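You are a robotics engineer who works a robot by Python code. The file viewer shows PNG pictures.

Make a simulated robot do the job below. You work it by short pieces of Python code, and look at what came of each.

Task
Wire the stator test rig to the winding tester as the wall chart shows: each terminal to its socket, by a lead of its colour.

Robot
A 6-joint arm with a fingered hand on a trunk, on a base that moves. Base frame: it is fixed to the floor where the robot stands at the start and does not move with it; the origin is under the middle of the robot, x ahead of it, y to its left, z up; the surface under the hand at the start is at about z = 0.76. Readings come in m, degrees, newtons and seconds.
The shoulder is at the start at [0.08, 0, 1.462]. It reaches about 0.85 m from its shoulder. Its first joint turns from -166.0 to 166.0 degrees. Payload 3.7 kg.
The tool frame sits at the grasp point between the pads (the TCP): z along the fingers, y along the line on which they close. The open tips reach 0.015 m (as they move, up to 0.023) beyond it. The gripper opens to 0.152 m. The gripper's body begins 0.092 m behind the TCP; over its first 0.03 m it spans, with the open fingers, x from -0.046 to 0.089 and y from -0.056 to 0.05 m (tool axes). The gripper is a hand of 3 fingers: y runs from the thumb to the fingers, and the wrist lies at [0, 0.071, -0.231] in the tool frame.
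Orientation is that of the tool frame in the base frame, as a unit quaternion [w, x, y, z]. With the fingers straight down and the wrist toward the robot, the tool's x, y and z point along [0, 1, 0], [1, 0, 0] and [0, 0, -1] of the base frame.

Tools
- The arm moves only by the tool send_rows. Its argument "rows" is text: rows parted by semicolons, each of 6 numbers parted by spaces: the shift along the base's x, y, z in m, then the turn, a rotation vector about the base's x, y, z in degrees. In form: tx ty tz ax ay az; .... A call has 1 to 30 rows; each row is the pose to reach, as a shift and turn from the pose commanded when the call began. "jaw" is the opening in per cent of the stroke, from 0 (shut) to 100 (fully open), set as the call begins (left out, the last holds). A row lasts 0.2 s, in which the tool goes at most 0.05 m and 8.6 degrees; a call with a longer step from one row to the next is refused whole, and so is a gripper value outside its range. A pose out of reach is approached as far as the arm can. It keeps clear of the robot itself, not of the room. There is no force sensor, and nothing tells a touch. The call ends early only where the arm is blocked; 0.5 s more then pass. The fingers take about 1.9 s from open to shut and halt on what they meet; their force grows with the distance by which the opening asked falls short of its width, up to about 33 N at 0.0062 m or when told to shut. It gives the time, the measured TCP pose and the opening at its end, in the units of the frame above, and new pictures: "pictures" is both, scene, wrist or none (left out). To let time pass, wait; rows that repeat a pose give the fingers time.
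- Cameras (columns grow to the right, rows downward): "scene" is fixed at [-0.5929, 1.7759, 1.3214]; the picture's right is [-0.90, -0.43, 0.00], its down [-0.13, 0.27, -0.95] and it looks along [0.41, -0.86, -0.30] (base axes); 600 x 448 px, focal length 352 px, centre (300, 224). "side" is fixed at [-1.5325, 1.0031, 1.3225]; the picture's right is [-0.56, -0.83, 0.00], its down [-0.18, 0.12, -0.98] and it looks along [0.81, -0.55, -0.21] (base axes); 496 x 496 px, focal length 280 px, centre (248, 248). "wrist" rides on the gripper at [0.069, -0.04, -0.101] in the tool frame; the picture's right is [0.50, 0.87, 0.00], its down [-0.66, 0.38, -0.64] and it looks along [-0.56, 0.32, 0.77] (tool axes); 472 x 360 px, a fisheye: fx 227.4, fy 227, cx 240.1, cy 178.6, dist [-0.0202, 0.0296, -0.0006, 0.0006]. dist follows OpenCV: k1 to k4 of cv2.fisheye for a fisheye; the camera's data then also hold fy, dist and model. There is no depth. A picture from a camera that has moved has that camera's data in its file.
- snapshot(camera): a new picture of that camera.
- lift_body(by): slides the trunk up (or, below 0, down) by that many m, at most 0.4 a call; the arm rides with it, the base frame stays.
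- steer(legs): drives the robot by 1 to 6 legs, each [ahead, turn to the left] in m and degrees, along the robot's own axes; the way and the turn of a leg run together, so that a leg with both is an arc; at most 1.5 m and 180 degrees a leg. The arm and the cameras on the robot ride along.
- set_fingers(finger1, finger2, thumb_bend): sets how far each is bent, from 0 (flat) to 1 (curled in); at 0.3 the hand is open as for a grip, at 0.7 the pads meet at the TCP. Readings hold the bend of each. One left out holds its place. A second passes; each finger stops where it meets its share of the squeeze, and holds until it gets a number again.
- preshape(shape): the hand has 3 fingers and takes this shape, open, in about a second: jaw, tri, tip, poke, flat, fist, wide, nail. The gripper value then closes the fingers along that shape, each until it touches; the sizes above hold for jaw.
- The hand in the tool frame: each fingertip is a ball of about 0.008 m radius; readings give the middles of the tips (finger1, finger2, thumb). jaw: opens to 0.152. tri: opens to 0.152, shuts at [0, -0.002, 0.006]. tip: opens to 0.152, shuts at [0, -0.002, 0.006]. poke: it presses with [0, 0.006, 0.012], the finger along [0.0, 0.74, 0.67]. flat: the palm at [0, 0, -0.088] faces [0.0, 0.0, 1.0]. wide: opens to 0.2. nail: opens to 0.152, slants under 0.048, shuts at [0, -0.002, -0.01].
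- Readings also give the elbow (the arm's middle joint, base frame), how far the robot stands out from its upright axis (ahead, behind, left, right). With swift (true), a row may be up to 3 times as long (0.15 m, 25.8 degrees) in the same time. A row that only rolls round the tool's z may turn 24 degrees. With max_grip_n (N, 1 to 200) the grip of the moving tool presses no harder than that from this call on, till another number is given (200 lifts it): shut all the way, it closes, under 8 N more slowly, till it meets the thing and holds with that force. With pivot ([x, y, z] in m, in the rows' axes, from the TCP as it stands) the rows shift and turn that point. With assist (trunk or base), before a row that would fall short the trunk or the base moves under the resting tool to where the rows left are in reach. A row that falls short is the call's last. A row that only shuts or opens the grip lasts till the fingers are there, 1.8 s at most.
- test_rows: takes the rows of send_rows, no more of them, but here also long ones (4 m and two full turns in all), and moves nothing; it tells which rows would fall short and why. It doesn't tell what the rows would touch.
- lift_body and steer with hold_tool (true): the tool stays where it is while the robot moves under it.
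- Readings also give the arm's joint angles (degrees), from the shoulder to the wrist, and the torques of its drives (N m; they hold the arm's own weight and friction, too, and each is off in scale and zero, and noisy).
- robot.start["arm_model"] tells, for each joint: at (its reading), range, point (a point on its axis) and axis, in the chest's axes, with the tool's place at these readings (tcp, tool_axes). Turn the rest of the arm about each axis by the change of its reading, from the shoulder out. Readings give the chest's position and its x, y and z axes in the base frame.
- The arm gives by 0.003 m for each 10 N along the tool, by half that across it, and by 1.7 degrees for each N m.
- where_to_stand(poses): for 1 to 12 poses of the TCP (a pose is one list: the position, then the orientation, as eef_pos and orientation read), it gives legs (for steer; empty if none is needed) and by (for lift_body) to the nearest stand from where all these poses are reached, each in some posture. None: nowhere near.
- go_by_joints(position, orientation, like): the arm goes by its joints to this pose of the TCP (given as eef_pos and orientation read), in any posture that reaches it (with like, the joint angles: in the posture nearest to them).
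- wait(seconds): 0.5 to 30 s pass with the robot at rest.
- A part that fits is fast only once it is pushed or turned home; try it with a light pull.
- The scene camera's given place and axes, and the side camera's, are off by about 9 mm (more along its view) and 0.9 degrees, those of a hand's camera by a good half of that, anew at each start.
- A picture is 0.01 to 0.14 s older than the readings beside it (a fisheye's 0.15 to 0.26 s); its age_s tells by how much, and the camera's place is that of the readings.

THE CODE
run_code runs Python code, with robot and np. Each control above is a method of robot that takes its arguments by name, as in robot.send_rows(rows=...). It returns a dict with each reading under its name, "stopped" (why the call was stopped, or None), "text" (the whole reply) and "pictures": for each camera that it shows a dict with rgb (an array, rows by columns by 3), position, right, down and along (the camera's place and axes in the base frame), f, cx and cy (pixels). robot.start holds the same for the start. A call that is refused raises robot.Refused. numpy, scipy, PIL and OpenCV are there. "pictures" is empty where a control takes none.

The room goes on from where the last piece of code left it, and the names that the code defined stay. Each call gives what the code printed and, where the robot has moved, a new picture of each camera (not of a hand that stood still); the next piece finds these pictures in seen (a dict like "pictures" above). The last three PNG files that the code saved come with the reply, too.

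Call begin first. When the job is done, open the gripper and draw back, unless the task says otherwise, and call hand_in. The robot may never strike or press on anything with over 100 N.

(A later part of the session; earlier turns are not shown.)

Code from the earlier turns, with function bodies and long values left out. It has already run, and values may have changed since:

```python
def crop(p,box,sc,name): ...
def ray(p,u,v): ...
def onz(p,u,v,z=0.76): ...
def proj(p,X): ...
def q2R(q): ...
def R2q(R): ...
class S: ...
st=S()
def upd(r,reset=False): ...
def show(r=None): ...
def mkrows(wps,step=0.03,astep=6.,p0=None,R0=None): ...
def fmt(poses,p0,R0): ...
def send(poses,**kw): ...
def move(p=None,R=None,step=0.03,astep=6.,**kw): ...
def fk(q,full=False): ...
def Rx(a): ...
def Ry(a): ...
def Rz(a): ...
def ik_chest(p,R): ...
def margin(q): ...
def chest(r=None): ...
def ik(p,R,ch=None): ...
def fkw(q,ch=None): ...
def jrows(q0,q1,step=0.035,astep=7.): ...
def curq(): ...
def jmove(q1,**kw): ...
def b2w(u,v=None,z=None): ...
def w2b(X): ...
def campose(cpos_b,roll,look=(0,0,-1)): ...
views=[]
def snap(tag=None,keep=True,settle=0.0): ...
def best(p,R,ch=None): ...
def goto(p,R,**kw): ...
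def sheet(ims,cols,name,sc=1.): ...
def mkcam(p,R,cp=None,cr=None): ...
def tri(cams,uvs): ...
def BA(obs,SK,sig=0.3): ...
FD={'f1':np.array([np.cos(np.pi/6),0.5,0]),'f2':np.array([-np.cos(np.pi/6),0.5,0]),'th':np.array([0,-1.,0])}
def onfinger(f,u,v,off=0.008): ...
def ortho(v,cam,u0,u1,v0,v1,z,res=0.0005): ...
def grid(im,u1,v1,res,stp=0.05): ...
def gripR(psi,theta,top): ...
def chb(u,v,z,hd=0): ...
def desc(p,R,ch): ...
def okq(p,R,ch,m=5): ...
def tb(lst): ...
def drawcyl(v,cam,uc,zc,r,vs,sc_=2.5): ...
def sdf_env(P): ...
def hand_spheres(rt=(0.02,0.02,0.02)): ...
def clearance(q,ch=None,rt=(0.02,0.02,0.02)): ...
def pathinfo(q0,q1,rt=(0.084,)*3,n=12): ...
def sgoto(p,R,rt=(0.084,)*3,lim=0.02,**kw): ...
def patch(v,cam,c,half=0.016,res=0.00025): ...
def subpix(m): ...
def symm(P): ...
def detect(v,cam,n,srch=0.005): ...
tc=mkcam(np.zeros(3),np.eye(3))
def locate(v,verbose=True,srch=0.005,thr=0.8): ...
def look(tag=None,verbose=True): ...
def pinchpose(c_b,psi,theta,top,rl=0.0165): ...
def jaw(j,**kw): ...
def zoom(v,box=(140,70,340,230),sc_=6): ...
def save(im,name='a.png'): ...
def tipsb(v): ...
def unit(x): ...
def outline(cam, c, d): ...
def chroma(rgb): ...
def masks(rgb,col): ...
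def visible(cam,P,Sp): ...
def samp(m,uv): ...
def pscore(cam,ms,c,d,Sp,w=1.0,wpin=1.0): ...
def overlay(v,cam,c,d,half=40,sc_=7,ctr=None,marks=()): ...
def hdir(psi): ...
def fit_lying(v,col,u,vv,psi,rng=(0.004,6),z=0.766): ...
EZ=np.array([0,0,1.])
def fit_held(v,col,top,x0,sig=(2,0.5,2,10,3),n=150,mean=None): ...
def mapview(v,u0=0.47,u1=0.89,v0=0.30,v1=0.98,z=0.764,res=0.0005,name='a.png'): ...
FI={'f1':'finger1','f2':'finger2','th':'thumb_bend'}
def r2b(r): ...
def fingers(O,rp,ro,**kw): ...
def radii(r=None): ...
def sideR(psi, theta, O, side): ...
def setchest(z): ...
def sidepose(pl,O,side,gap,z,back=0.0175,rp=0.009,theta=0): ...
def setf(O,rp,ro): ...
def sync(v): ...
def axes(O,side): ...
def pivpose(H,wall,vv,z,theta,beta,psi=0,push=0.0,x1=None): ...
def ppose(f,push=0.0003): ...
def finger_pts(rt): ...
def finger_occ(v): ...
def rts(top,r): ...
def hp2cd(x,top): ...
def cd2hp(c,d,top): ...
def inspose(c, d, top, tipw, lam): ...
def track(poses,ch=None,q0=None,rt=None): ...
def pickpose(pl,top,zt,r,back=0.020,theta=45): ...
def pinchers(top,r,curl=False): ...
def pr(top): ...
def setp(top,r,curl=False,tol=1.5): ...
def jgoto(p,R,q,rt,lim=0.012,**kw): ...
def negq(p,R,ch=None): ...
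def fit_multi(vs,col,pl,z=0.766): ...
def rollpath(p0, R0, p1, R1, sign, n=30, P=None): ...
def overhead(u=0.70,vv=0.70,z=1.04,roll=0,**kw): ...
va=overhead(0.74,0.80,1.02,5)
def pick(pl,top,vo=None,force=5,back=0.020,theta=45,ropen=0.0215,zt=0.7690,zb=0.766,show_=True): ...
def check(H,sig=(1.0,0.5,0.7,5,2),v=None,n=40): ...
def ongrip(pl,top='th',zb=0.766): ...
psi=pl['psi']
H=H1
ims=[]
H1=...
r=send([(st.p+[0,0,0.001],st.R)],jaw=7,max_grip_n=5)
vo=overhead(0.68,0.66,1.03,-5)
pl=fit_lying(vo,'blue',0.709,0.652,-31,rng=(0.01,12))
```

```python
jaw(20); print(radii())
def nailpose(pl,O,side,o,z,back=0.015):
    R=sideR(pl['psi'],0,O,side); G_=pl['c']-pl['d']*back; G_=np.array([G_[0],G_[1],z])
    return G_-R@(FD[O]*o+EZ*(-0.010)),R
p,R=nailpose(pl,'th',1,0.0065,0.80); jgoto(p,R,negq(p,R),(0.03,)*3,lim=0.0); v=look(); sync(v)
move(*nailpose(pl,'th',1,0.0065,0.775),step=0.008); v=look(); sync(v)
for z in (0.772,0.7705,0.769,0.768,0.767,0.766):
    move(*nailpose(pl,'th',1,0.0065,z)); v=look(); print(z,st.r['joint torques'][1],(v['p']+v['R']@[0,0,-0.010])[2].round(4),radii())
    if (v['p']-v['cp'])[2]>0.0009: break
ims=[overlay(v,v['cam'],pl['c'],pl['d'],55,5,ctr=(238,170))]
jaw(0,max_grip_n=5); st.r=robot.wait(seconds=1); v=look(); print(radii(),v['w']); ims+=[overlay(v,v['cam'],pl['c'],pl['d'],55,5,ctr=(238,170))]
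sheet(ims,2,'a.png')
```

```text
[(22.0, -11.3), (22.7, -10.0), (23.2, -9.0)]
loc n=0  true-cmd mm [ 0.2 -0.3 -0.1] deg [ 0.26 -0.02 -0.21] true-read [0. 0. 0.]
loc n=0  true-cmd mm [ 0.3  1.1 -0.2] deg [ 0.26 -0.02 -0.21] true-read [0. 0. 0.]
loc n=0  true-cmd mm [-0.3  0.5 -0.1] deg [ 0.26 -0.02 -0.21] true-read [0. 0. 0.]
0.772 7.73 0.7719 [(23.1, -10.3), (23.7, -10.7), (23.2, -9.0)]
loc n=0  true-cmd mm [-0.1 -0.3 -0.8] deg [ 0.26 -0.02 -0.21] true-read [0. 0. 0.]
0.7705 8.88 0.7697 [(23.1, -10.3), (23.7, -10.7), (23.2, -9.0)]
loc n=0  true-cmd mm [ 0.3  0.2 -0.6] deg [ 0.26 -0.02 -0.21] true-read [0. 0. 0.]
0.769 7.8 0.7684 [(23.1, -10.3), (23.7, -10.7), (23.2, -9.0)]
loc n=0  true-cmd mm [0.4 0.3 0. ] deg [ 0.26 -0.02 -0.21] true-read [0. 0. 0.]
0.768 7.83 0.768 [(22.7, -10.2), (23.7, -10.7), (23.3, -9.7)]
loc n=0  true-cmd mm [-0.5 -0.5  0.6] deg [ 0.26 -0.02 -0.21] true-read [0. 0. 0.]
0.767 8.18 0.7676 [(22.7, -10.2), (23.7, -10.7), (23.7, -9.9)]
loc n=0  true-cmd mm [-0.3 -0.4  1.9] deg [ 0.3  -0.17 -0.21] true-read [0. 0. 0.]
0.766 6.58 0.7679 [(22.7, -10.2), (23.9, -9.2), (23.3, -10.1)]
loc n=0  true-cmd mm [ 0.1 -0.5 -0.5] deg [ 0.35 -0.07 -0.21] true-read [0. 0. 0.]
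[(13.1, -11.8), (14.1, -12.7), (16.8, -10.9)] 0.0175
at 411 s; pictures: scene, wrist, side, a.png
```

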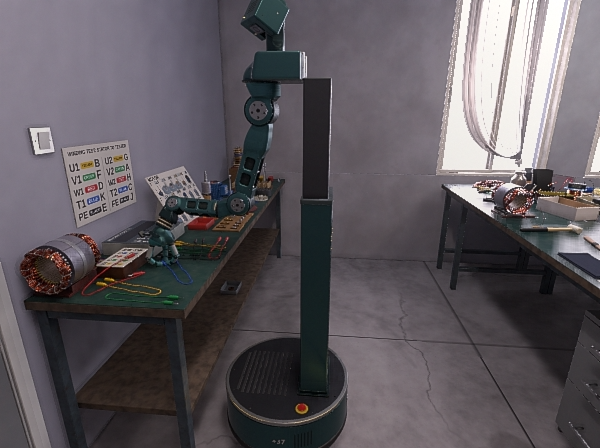

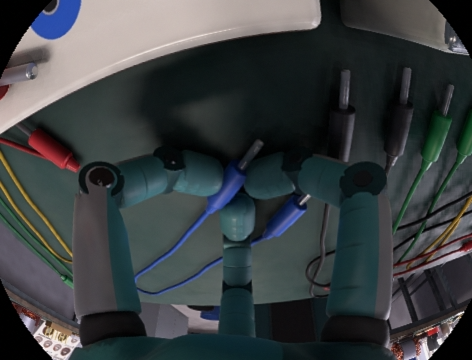

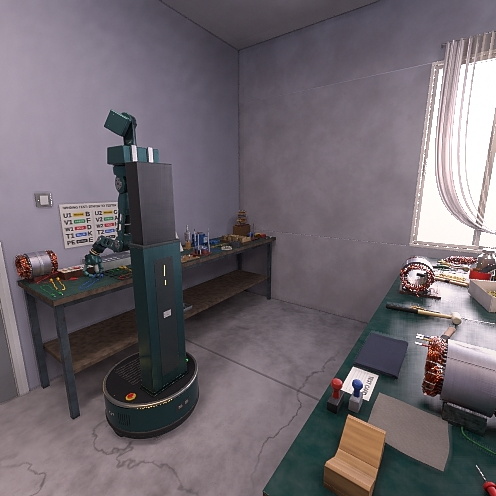

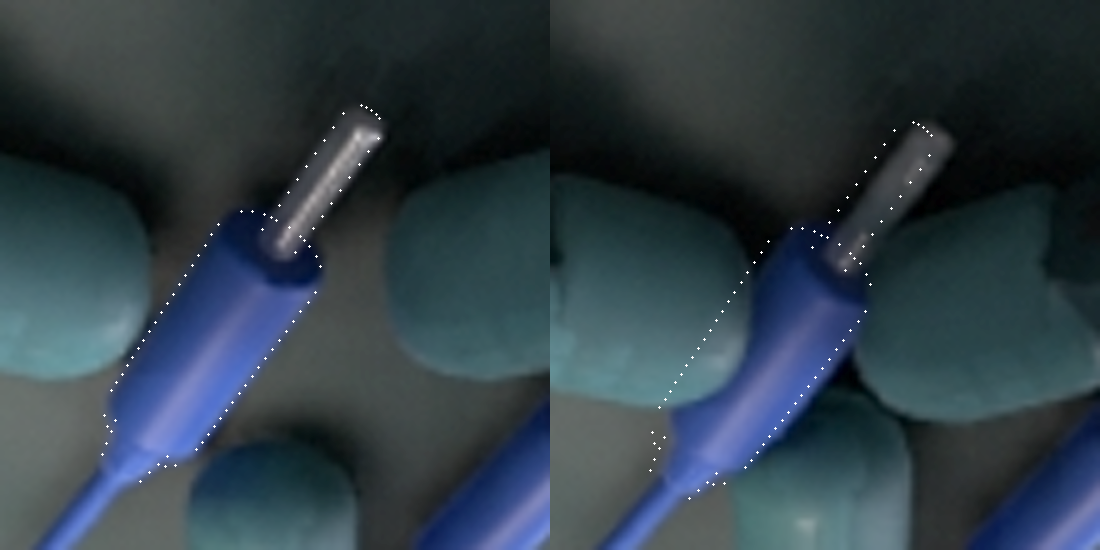

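```python
ims=[]; vs=[]
move(st.p+[0,0,0.012],step=0.004)
for F in (5,10,18,33):
    jaw(0,max_grip_n=F); st.r=robot.wait(seconds=1.5); v=snap(); vs.append(v); print(F,radii(),v['w']); ims.append(zoom(v,(183,115,293,225),4))
    if v['w']<0.008: break
sheet(ims,4,'a.png')
```

```text
5 [(13.1, -11.8), (14.1, -12.7), (17.2, -9.8)] 0.0168
10 [(12.0, -11.7), (12.4, -11.9), (16.4, -10.1)] 0.0155
18 [(9.9, -13.1), (8.6, -13.0), (17.7, -10.1)] 0.013
33 [(7.5, -13.3), (8.2, -14.4), (17.7, -10.1)] 0.0112
at 422 s; pictures: scene, wrist, side, a.png
```

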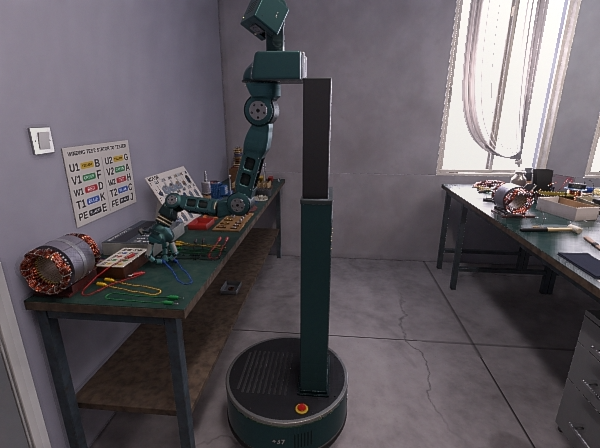

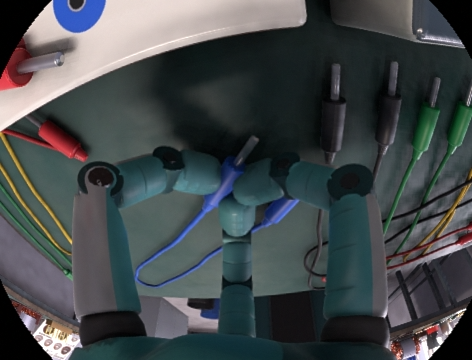

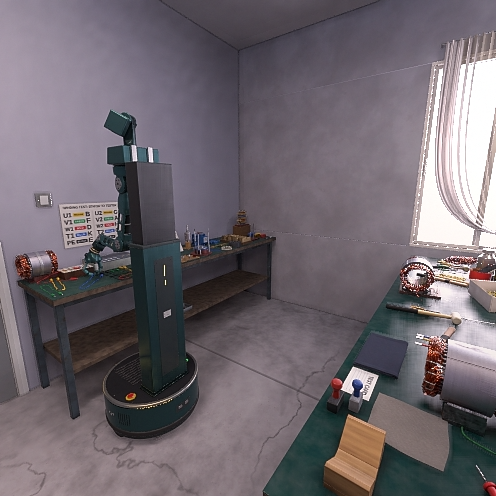

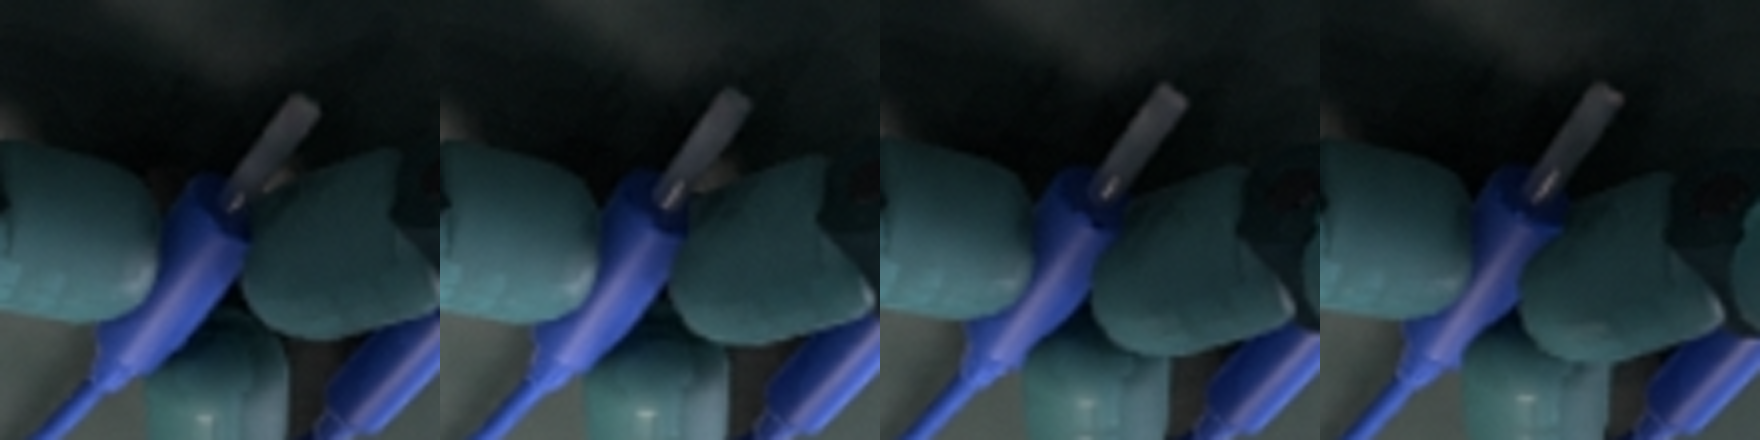

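```python
jaw(0,max_grip_n=10); move(st.p+[0,0,0.022],step=0.006); print(radii())
ims=[]; v=snap(); ims.append(zoom(v,(178,100,298,230),3.5))
st.r=robot.set_fingers(finger1=0.68); print(radii(),st.r['bend']); v=snap(); ims.append(zoom(v,(178,100,298,230),3.5)); print(radii())
for i in range(4):
    st.r=robot.wait(seconds=1); v=snap(); print(radii(),st.r['bend']); ims.append(zoom(v,(178,100,298,230),3.5))
sheet(ims,3,'a.png')
```

```text
[(7.6, -14.0), (8.2, -14.4), (17.7, -8.9)]
[(8.8, -8.6), (9.8, -13.0), (17.7, -8.9)] [0.74, 0.75, 0.57]
[(8.8, -8.6), (9.8, -13.0), (17.7, -8.9)]
[(8.8, -8.6), (9.8, -13.0), (17.7, -8.9)] [0.74, 0.75, 0.57]
[(8.8, -8.6), (9.8, -13.0), (17.7, -8.9)] [0.74, 0.75, 0.57]
[(8.8, -8.6), (9.8, -13.0), (17.7, -8.9)] [0.74, 0.75, 0.57]
[(8.8, -8.6), (9.8, -13.0), (17.7, -8.9)] [0.74, 0.75, 0.57]
at 432 s; pictures: scene, wrist, side, a.png
```

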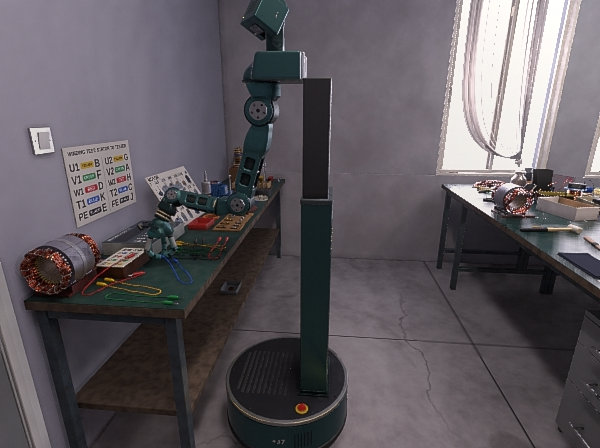

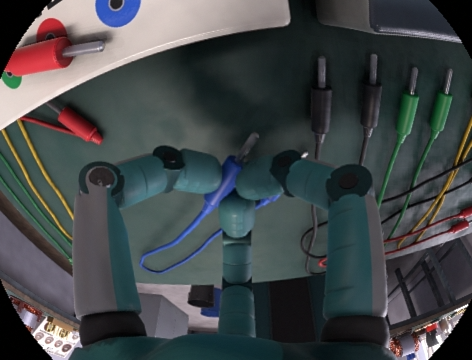

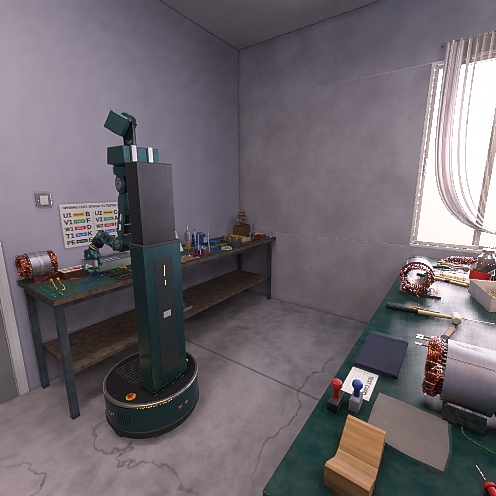

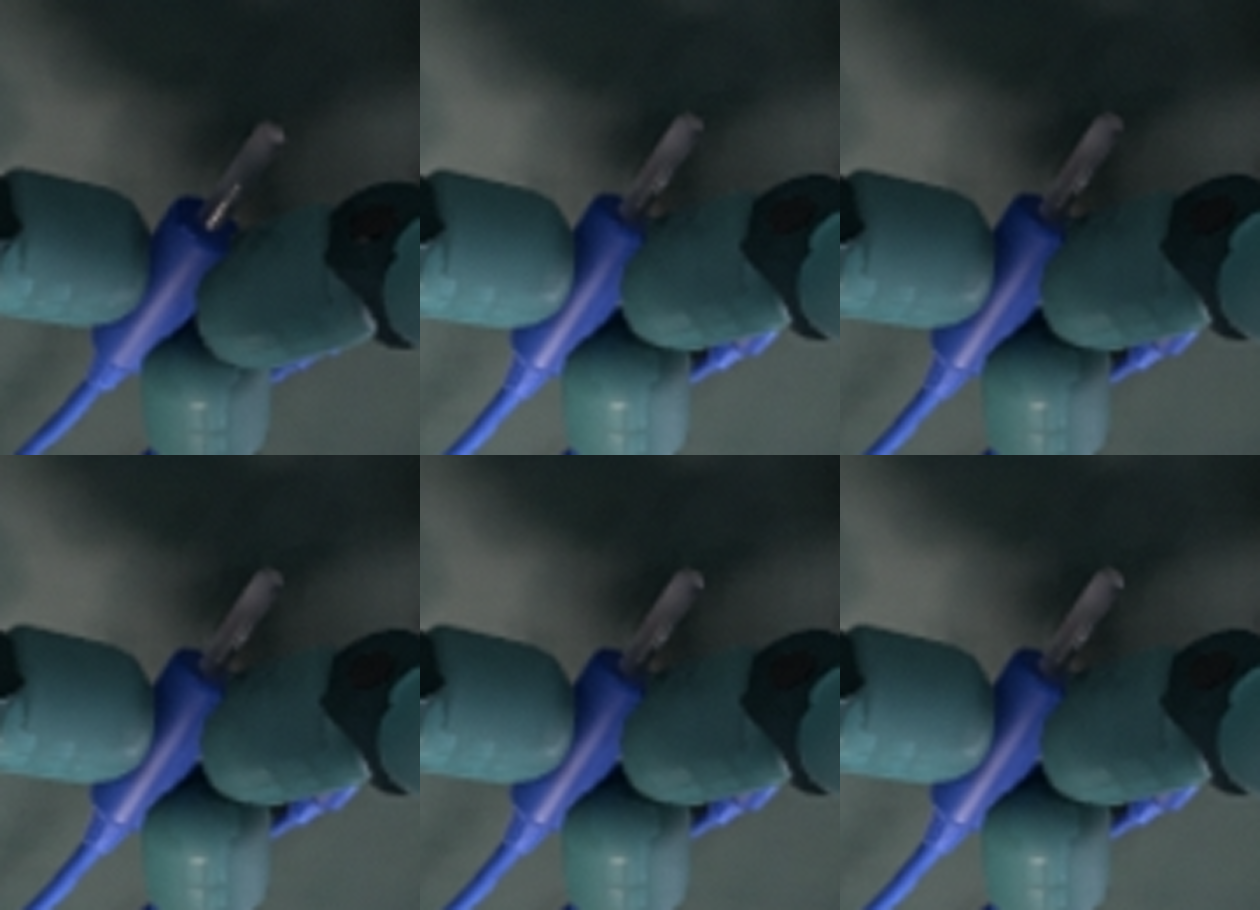

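```python
ims=[]
for b in (0.68,0.68,0.68,0.67,0.67,0.66):
    st.r=robot.set_fingers(finger1=b); v=snap(); print(b,radii(),st.r['bend']); ims.append(zoom(v,(178,100,298,230),3.5))
sheet(ims,3,'a.png')
```

```text
0.68 [(9.9, -0.1), (6.8, -14.3), (12.2, -13.2)] [0.71, 0.77, 0.96]
0.68 [(11.6, 6.3), (6.8, -14.3), (12.2, -13.2)] [0.68, 0.77, 0.96]
0.68 [(11.6, 6.3), (6.8, -14.3), (12.2, -13.2)] [0.68, 0.77, 0.96]
0.67 [(13.1, 5.8), (6.8, -14.3), (12.2, -13.2)] [0.67, 0.77, 0.96]
0.67 [(13.1, 5.8), (6.8, -14.3), (12.2, -13.2)] [0.67, 0.77, 0.96]
0.66 [(15.8, 6.1), (6.8, -14.3), (12.2, -13.2)] [0.66, 0.77, 0.96]
at 441 s; pictures: scene, wrist, side, a.png
```

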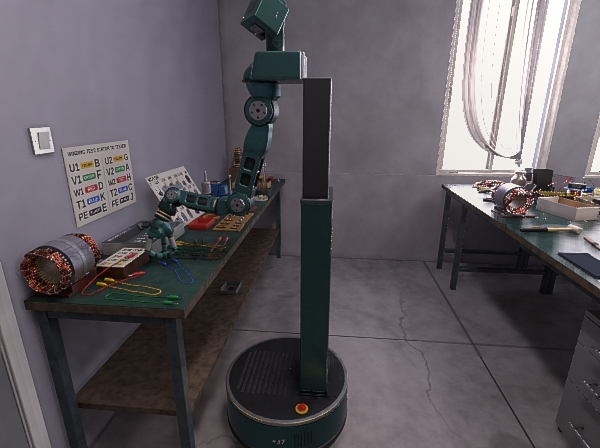

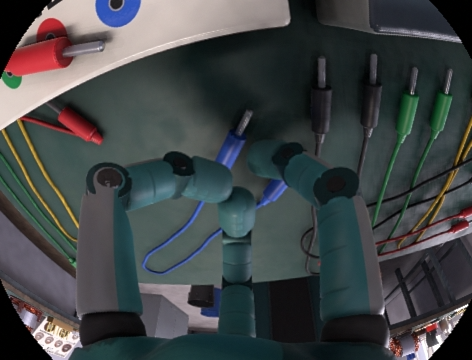

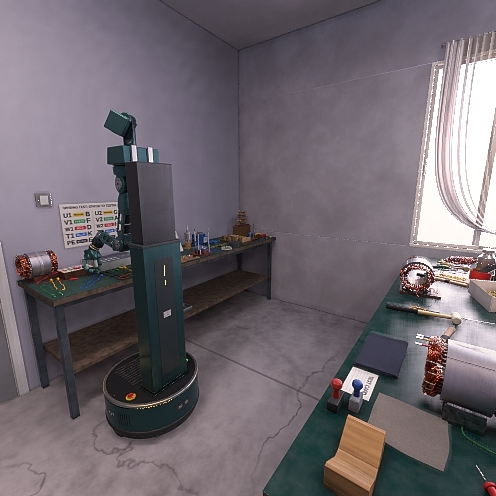

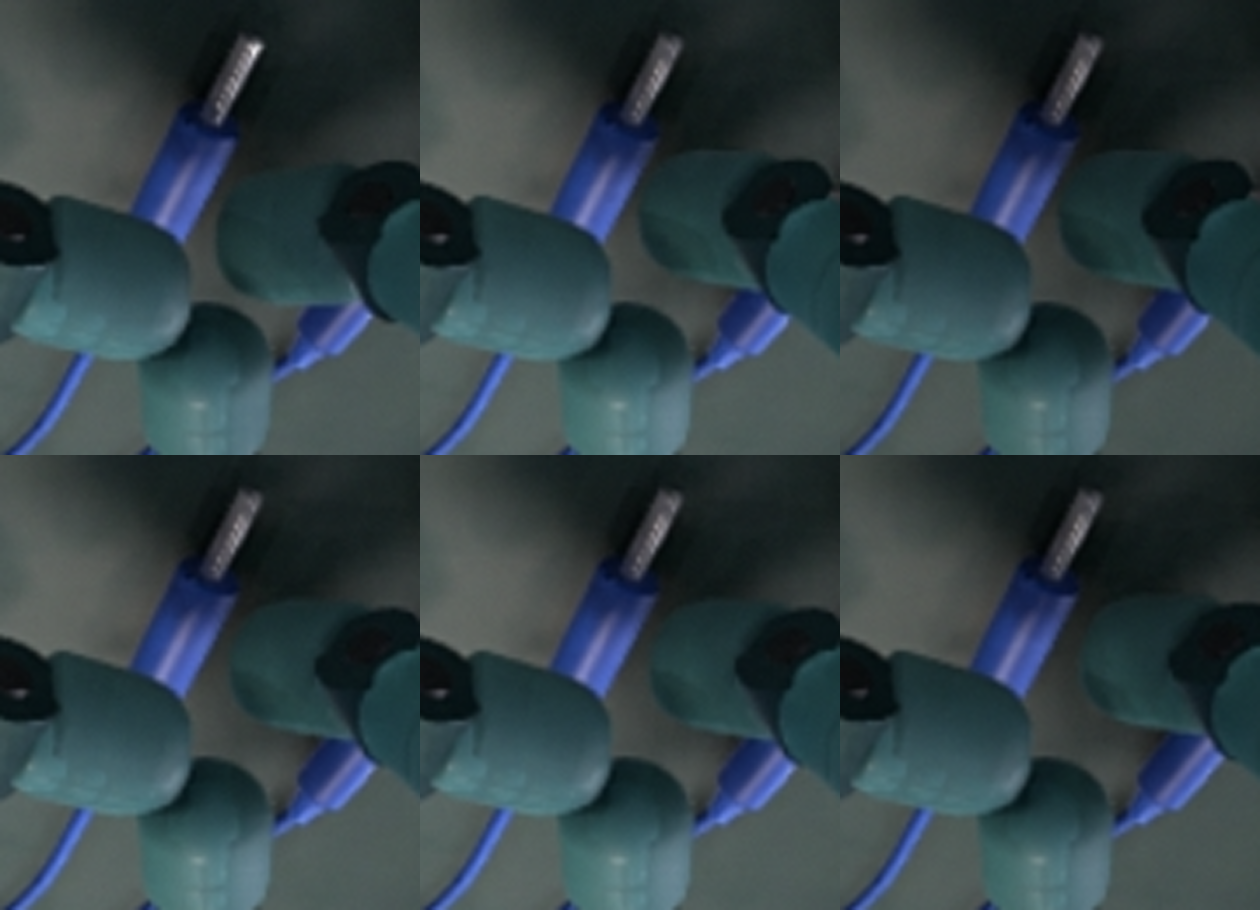

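```python
move(st.p+[0,0,0.05]); robot.send_rows(rows='0 0 0 0 0 0',max_grip_n=200); st.r=robot.preshape(shape='jaw')
for i in range(2): st.r=robot.set_fingers(finger1=0.66,finger2=0.66,thumb_bend=0.66)
print(radii()); send([(st.p+[0,0,0.001],st.R)],jaw=6,max_grip_n=5); print(radii()); st.r=robot.wait(seconds=0.5); print(radii())
jaw(100,max_grip_n=200)
vc=overhead(0.80,0.57,1.02,-15)
vo=overhead(0.68,0.64,1.03,-5)
ims=[grid(ortho(x,x['cam'],0.765,0.815,0.56,0.63,0.8202,0.000125),0.815,0.63,0.000125,0.005) for x in(vc,vo)]
ims+=[grid(ortho(x,x['cam'],0.765,0.815,0.76,0.83,0.8099,0.000125),0.815,0.83,0.000125,0.005) for x in(views[13],va)]
sheet([(255*(i[:400,:560]/255.)**0.7).astype(np.uint8) for i in ims],2,'a.png',1.2)
```

```text
[(16.1, 6.3), (15.7, 5.8), (15.6, 6.1)]
[(12.7, 5.2), (13.7, 5.1), (13.0, 5.5)]
[(9.0, 4.0), (10.6, 4.0), (11.2, 4.2)]
Traceback (most recent call last):
  File "code59", line 6, in <module>
    vc=overhead(0.80,0.57,1.02,-15)
  File "code44", line 4, in overhead
    p,R=campose([u,vv,z],roll); jgoto(p,R,negq(p,R),(0.084,)*3,lim=0.02); v=look(); sync(v); return v
                                ~~~~~^^^^^^^^^^^^^^^^^^^^^^^^^^^^^^^^^^^
  File "code39", line 14, in jgoto
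    if min(x[0] for x in pi.values())<lim: raise RuntimeError('clearance %s'%pi)
                                           ^^^^^^^^^^^^^^^^^^^^^^^^^^^^^^^^^^^^^
RuntimeError: clearance {'arm': (0.207, 'table'), 'fing': (0.019, 'tester'), 'body': (0.115, 'tester')}
at 448 s; pictures: scene, wrist, side
```

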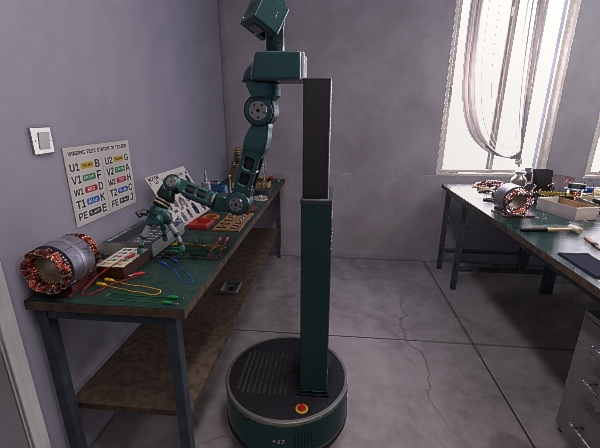

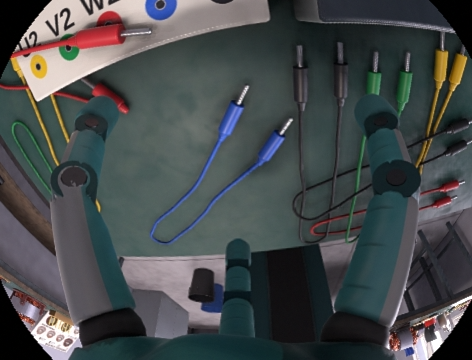

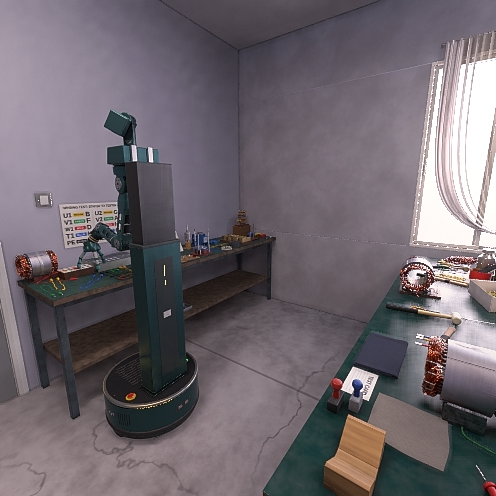

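```python
move(st.p+[0,0,0.06])
vc=overhead(0.80,0.57,1.04,-15)
vo=overhead(0.68,0.64,1.04,-5)
ims=[grid(ortho(x,x['cam'],0.765,0.815,0.56,0.63,0.8202,0.000125),0.815,0.63,0.000125,0.005) for x in(vc,vo)]
ims+=[grid(ortho(x,x['cam'],0.765,0.815,0.76,0.83,0.8099,0.000125),0.815,0.83,0.000125,0.005) for x in(views[13],va)]
sheet([(255*(i[:400,:560]/255.)**0.7).astype(np.uint8) for i in ims],2,'a.png',1.2)
```

```text
loc n=28 med px 0.03 true-cmd mm [-0.4 -0.2 -1.3] deg [-0.08  0.43 -0.15] true-read [-0.8 -1.6  0.3]
loc n=37 med px 0.03 true-cmd mm [-0.1  0.2  1. ] deg [ 0.09 -0.32  0.17] true-read [-1.2  0.1  1.3]
at 454 s; pictures: scene, wrist, side, a.png
```

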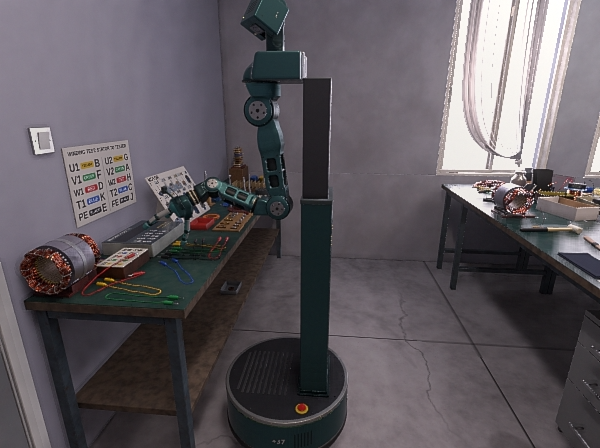

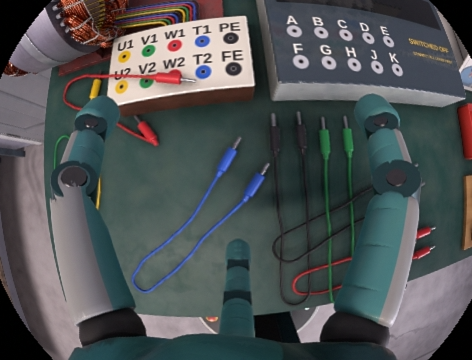

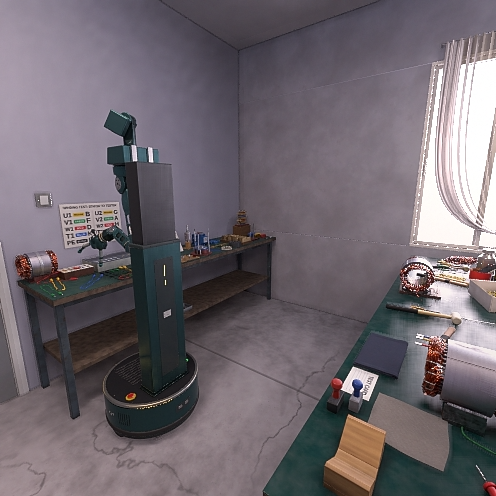

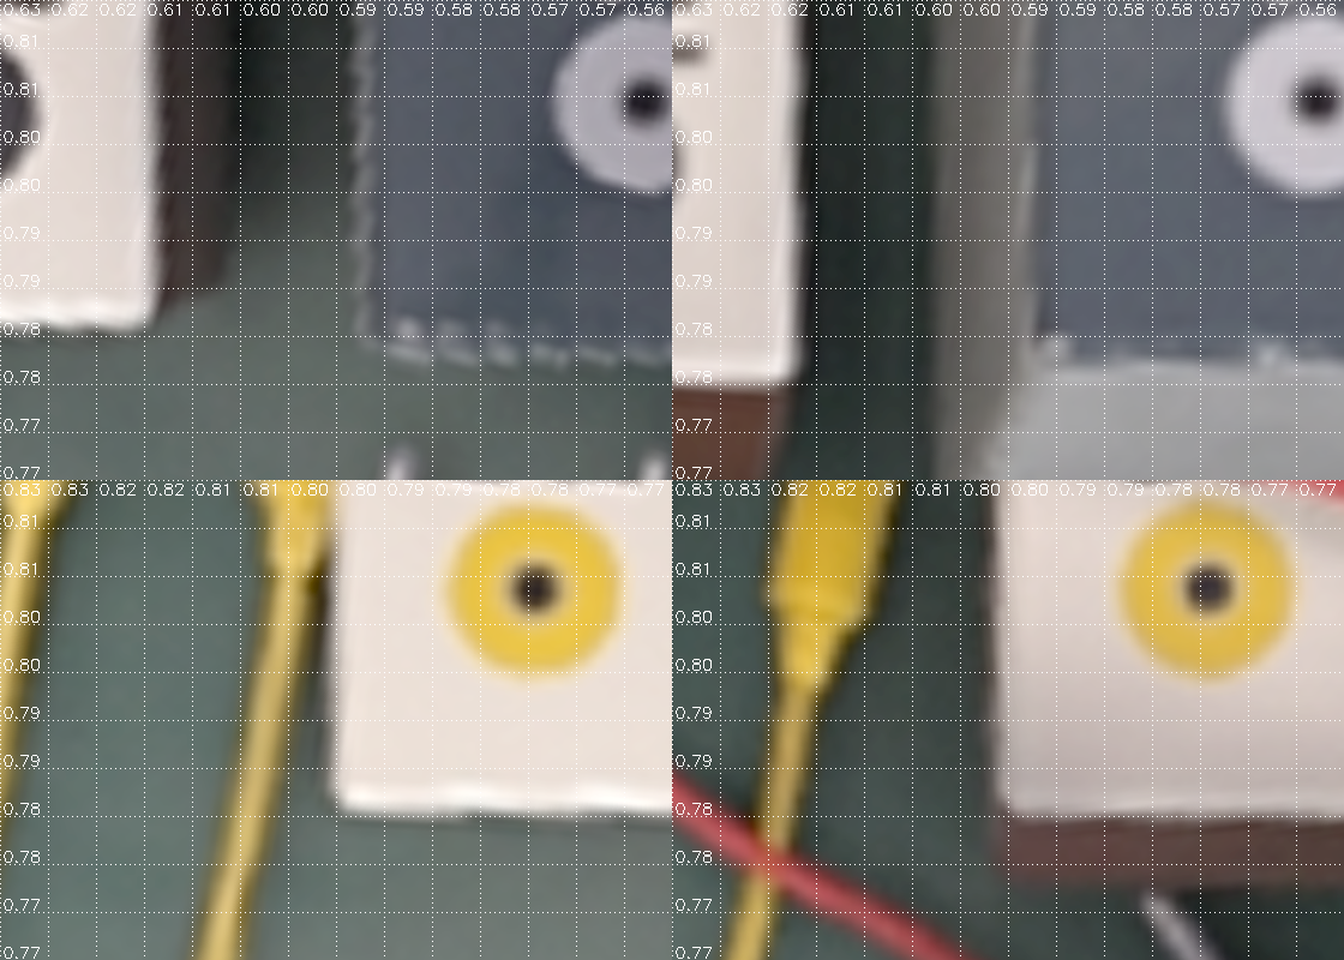

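```python
def setr(top,rp,rtop,tol=1.5):
    for i in range(4):
        st.r=robot.set_fingers(**{FI[f]:float(r2b((rtop if f==top else rp)-0.0006)) for f in FD})
        if all(abs(x[0]-1000*(rtop if f==top else rp))<tol for x,f in zip(radii(),FD)): break
    return radii()
def grip(F): st.r=robot.send_rows(rows='0 0 0 0 0 0',max_grip_n=F)
def rt3(top,rp,rtop): return tuple(rtop if f==top else rp for f in FD)
def approach(pl,top,vo=None,back=0.021,theta=30,ro=0.021,rtop=0.0135,zb=0.766,up=0.05):
    col=pl['col']; dz=zb-0.766
    grip(200); setr(top,ro,0.03)
    p,R=pickpose(pl,top,0.787+dz,ro,back,theta); ph=p+[0,0,up]
    qh=negq(ph,R); assert qh is not None,'no ik'
    ps=mkrows([(p,R)],0.012,p0=ph,R0=R); tr=track(ps+[pickpose(pl,top,0.77+dz,ro,back,theta)],q0=qh)
    assert tr and tr['margin']>1.5 and tr['jump']<25,tr
    jgoto(ph,R,qh,rt3(top,ro,0.03)); send(ps)
    v=look(verbose=False); sync(v); pl=fit_multi(([vo] if vo else [])+[v],col,pl,zb); print('plug',pl['b'].round(4),round(pl['psi'],1),round(pl['score']),'nf',v['nf'])
    ims=[overlay(v,v['cam'],pl['c'],pl['d'],45,4)]
    move(*pickpose(pl,top,0.777+dz,ro,back,theta),step=0.008,astep=3); v=look(verbose=False); sync(v)
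    move(*pickpose(pl,top,0.7712+dz,ro,back,theta),step=0.004)
    v=look(); ims+=[overlay(v,v['cam'],pl['c'],pl['d'],45,4)]
    return pl,ims
def pinch(pl,top,back=0.021,theta=30,rtop=0.0135,zb=0.766,force=5):
    dz=zb-0.766
    st.r=robot.set_fingers(**{FI[f]:float(r2b((rtop+0.001 if f==top else 0.016)-0.0006)) for f in FD}); print(radii())
    move(*pickpose(pl,top,0.7699+dz,0.0145,back,theta),max_grip_n=force)
    pinchers(top,0.007); st.r=robot.wait(seconds=0.5); print(radii())
    return ongrip(pl,top,zb)
pl=fit_lying(vo,'blue',0.712,0.652,-34,rng=(0.01,12)); print(pl['b'],pl['psi'],pl['score'])
pl,ims=approach(pl,'th',vo)
H,im=pinch(pl,'th'); ims.append(im)
move(st.p+[0,0,0.012],step=0.004); H1,v=check(H); ims.append(overlay(v,tc,H1['c'],H1['d'],45,4)); sheet(ims,4,'a.png')
```

```text
[0.7177717  0.64605676 0.766     ] -34.50425021905505 42.79554748535156
plug [0.7176 0.6462 0.766 ] -34.6 74 nf 9
loc n=6 med px 0.08 true-cmd mm [-0.2  0.2 -0.1] deg [-0.06 -0.45  0.27] true-read [-0.4  0.4  0.2]
[(16.2, 5.9), (16.5, 6.0), (15.3, 5.7)]
[(12.5, 6.7), (15.4, 5.7), (15.3, 5.7)]
loc n=8 med px 0.05 true-cmd mm [-0.6 -0.1  0.8] deg [-0.02 -0.38  0.32] true-read [ 0.3 -0.4  0.7]
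grip [-5.   0.9 22.2 59.7 -1.9] 22
t 475.9 [-4.7  1.  21.4 59.3 -3.4] 23 [(12.6, 7.7), (15.4, 5.7), (15.3, 5.7)]
at 476 s; pictures: scene, wrist, side, a.png
```

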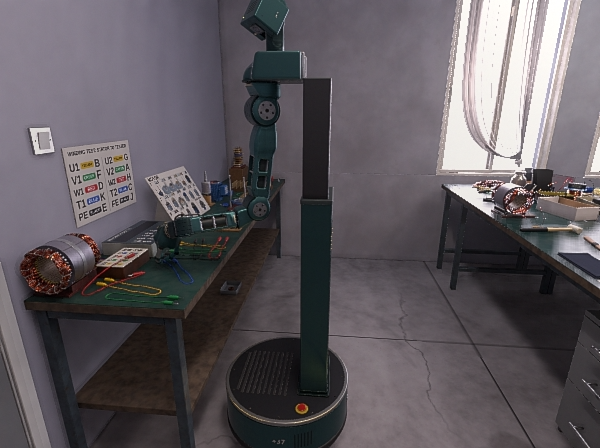

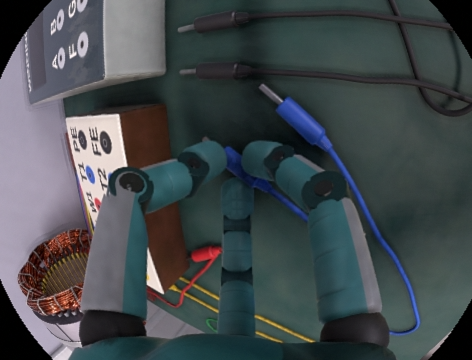

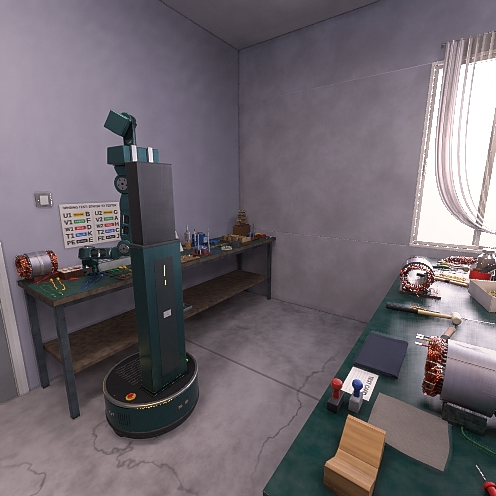

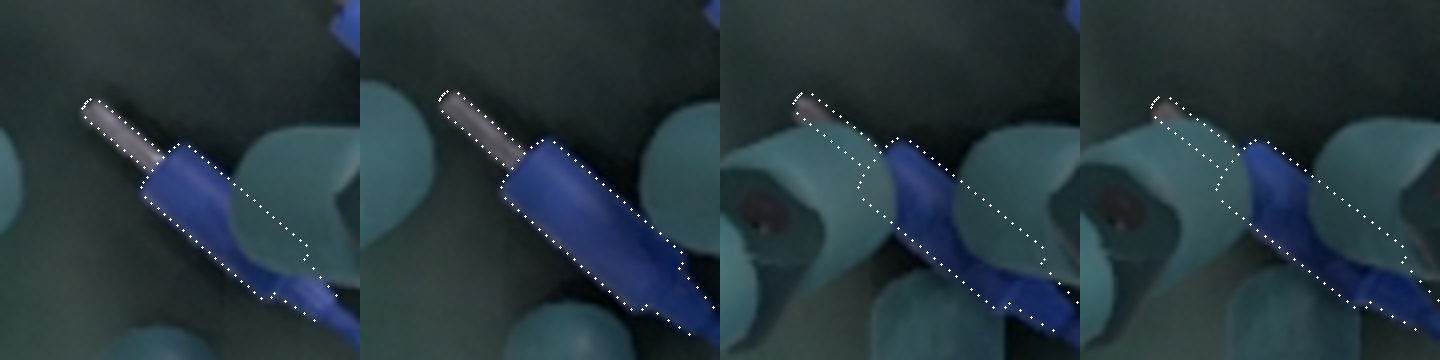

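```python
H=H1
CORN=dict(p=np.array([0.7772,0.5928,0.8202]),psi=-45)
def cornerpose(H,h,theta=50,e=0.002,C=None):
    C=C or CORN; top=H['top']; t=FD[top]; l=np.cross(EZ,t); Q=-0.0068*t+0.0068*EZ+l*H['x'][1]/1000*0.7
    R=gripR(C['psi'],theta,top); return b2w(C['p'])-hdir(C['psi'])*e+EZ*h-R@Q,R
p,R=cornerpose(H,0.020)
up=st.p.copy(); up[2]=p[2]+0.005
ps=mkrows([(up,st.R),(p+[0,0,0.005],R),(p,R)],0.012,3.); rt=rt3('th',0.014,0.015)
print(len(ps),track(ps,rt=rt)); print(track([cornerpose(H,0.003)],q0=negq(p,R),rt=rt),track([cornerpose(H,0.003,65)],q0=negq(p,R),rt=rt))
send(ps); H1,v=check(H); locate(v); sync(v)
save(overlay(v,tc,H1['c'],H1['d'],70,6,ctr=(235,165),marks=[proj(v['cam'],b2w(CORN['p']))]))
```

```text
15 {'margin': np.float64(44.2), 'jump': np.float64(4.5), 'q': array([-24.,  10.,   0.,  73., -93., -69., -83.]), 'cl': {'arm': (0.131, 'table'), 'fing': (0.013, 'tester'), 'body': (0.09, 'rig')}}
{'margin': np.float64(45.7), 'jump': np.float64(5.2), 'q': array([-24.,  11.,   0.,  68., -94., -69., -78.]), 'cl': {'arm': (0.114, 'table'), 'fing': (0.002, 'tester'), 'body': (0.076, 'rig')}} {'margin': np.float64(33.0), 'jump': np.float64(28.4), 'q': array([ -27.,   16.,    0.,   45., -112.,  -82.,  -57.]), 'cl': {'arm': (0.053, 'table'), 'fing': (-0.0, 'rig'), 'body': (0.064, 'rig')}}
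t 479.8 [-4.6  1.  21.3 59.5 -3.2] 14 [(12.6, 7.7), (15.4, 5.7), (15.3, 5.7)]
loc n=24 med px 0.04 true-cmd mm [0.5 0.5 0.2] deg [-0.06 -0.11  0.11] true-read [ 1.2 -0.5  0.7]
at 480 s; pictures: scene, wrist, side, a.png
```

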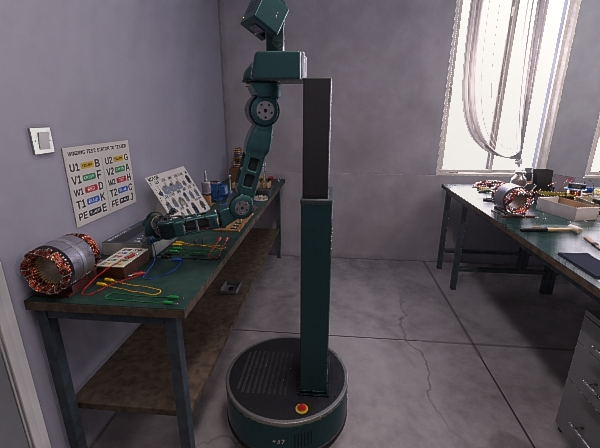

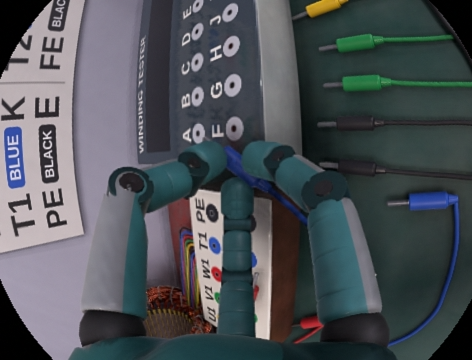

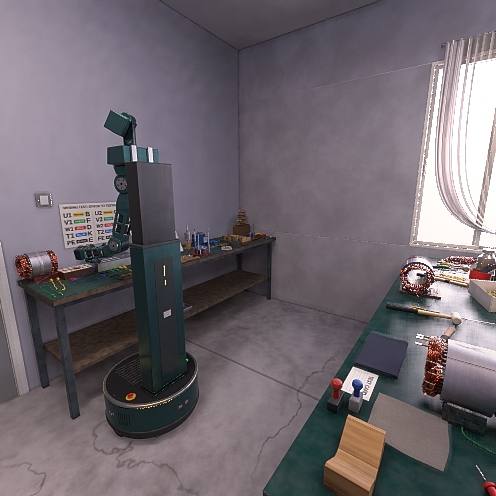

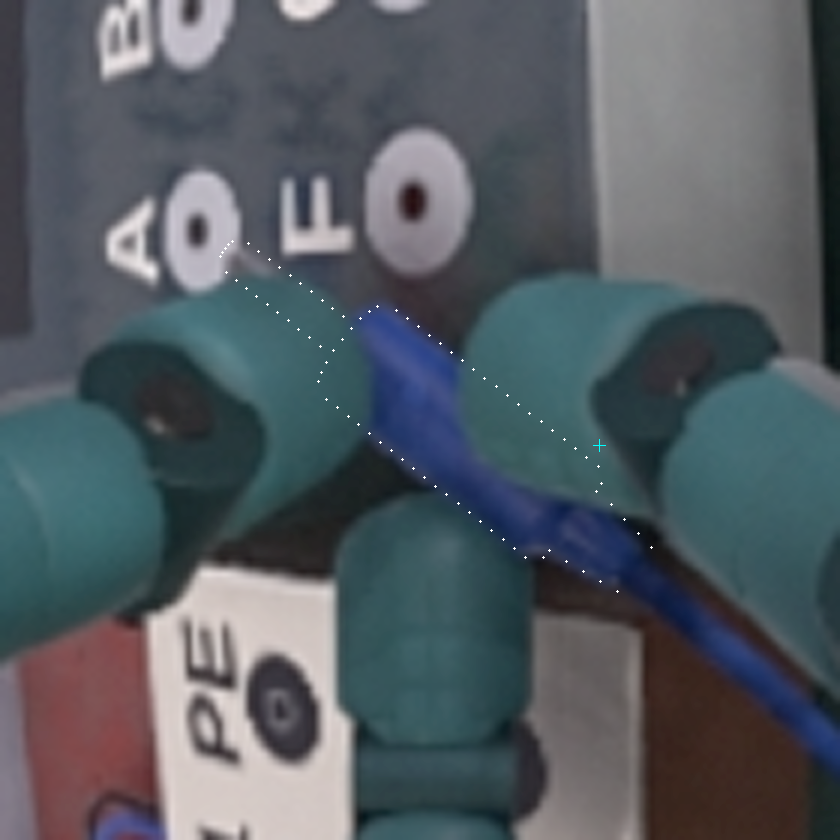

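```python
ims=[]
for h in (0.012,0.009,0.007,0.005,0.0035,0.002):
    move(*cornerpose(H,h),step=0.003); v=look(); H1,_=check(H1,sig=(2.5,0.7,1.0,8,3),v=v,n=60)
    ims.append(overlay(v,tc,H1['c'],H1['d'],45,5,ctr=(235,165)))
sheet(ims,3,'a.png')
```

```text
loc n=25 med px 0.04 true-cmd mm [-0.5  0.4 -0. ] deg [-0.06 -0.07  0.11] true-read [1.6 0.9 0.6]
t 481.2 [-4.1  1.  21.6 60.5 -2.9] 14 [(12.6, 7.7), (15.4, 5.7), (15.3, 5.7)]
loc n=25 med px 0.04 true-cmd mm [-0.1  0.6  0.9] deg [-0.08 -0.12  0.11] true-read [ 0.  -0.2  0. ]
t 482.3 [-3.2  1.1 21.4 61.  -2.3] 14 [(11.8, 7.8), (15.4, 5.7), (15.3, 5.7)]
loc n=25 med px 0.04 true-cmd mm [-0.7  0.8  2. ] deg [-0.05 -0.25  0.15] true-read [ 0.6  0.  -0.1]
t 483.2 [-2.5  1.  21.7 62.9 -2.7] 14 [(11.9, 6.6), (15.4, 5.7), (15.3, 5.7)]
loc n=25 med px 0.04 true-cmd mm [-1.   0.8  2.9] deg [-0.01 -0.26  0.16] true-read [1.4 0.1 1.1]
t 484.2 [-1.4  0.8 21.7 64.8 -2.7] 14 [(11.9, 6.6), (15.4, 5.7), (15.3, 5.7)]
loc n=24 med px 0.04 true-cmd mm [-0.   0.8  1.2] deg [ 0.02 -0.26  0.19] true-read [-0.3 -0.5  0.1]
t 485.3 [ 1.4  0.5 21.3 64.4 -0.4] 13 [(11.8, 7.8), (16.4, 6.7), (15.3, 5.7)]
loc n=24 med px 0.04 true-cmd mm [0.2 0.6 1.7] deg [-0.01 -0.23  0.16] true-read [ 1.   0.4 -0.3]
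t 486.3 [ 2.4  0.5 21.7 64.   1.7] 13 [(11.8, 7.8), (16.4, 6.7), (16.2, 7.1)]
at 486 s; pictures: scene, wrist, side, a.png
```

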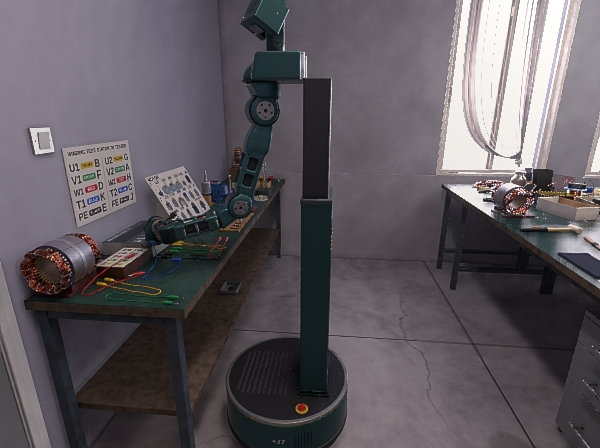

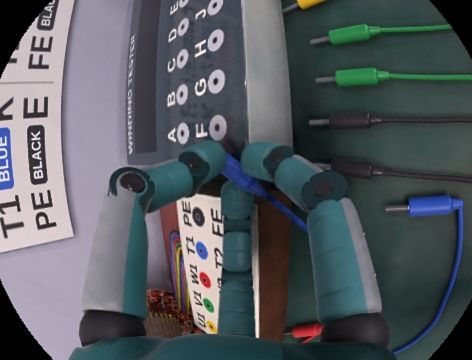

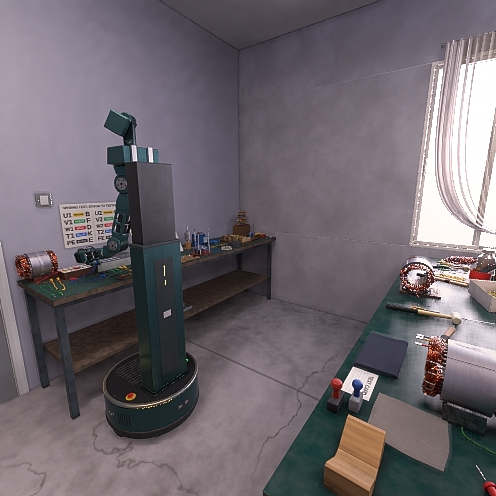

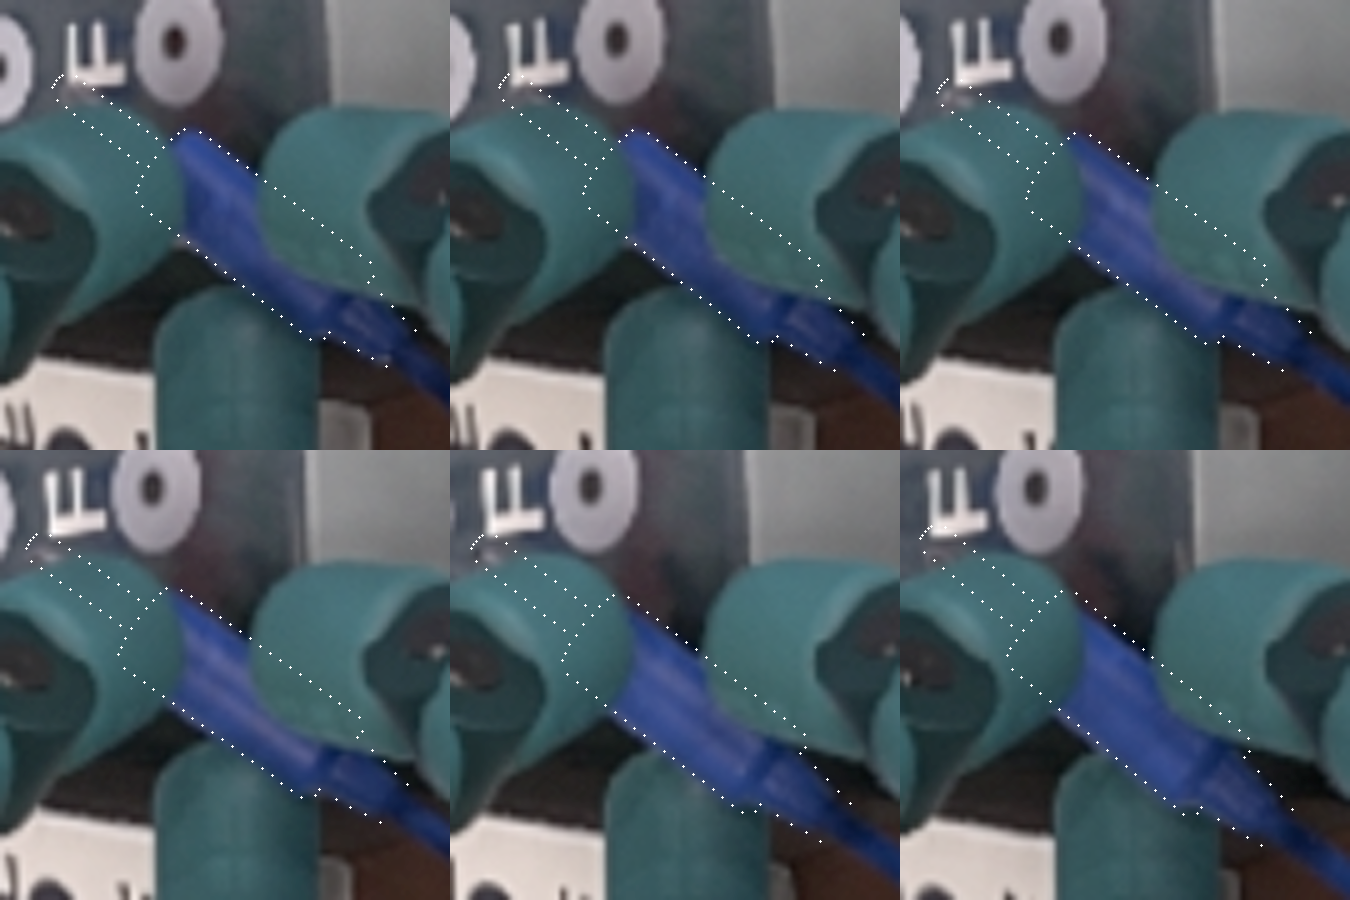

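```python
ims=[]
def chk(sig=(2,0.7,1.5,14,3),n=120):
    global H1
    v=look(verbose=False); H1,_=check(H1,sig=sig,v=v,n=n); ims.append(overlay(v,tc,H1['c'],H1['d'],45,5,ctr=(235,165))); return v
jaw(0,max_grip_n=6); st.r=robot.wait(seconds=1); chk()
for dz in (0.004,0.006,0.01,0.015):
    move(st.p+[0,0,dz],step=0.003); chk()
jaw(0,max_grip_n=12); st.r=robot.wait(seconds=1); chk()
sheet(ims,3,'a.png')
```

```text
t 488.4 [ 3.4  0.3 22.1 62.6  2.3] 13 [(10.0, 6.4), (15.9, 5.4), (13.9, 5.5)]
t 489.9 [ 2.9  0.2 22.  63.8  2.1] 12 [(10.0, 6.4), (15.9, 5.4), (12.9, 4.6)]
t 491.5 [ 3.   0.2 21.9 62.3  2.1] 10 [(10.0, 6.4), (15.9, 5.4), (12.8, 6.9)]
t 493.3 [ 2.7  0.2 22.  62.8  2.7] 10 [(10.0, 6.4), (16.5, 7.3), (13.1, 5.4)]
t 495.3 [ 2.9 -0.1 22.6 61.1  2. ] 10 [(10.0, 6.4), (16.2, 6.0), (13.1, 5.4)]
t 497.5 [ 2.8 -0.2 22.8 60.8  1.9] 9 [(10.0, 6.4), (16.2, 6.0), (10.2, 4.1)]
at 497 s; pictures: scene, wrist, side, a.png
```

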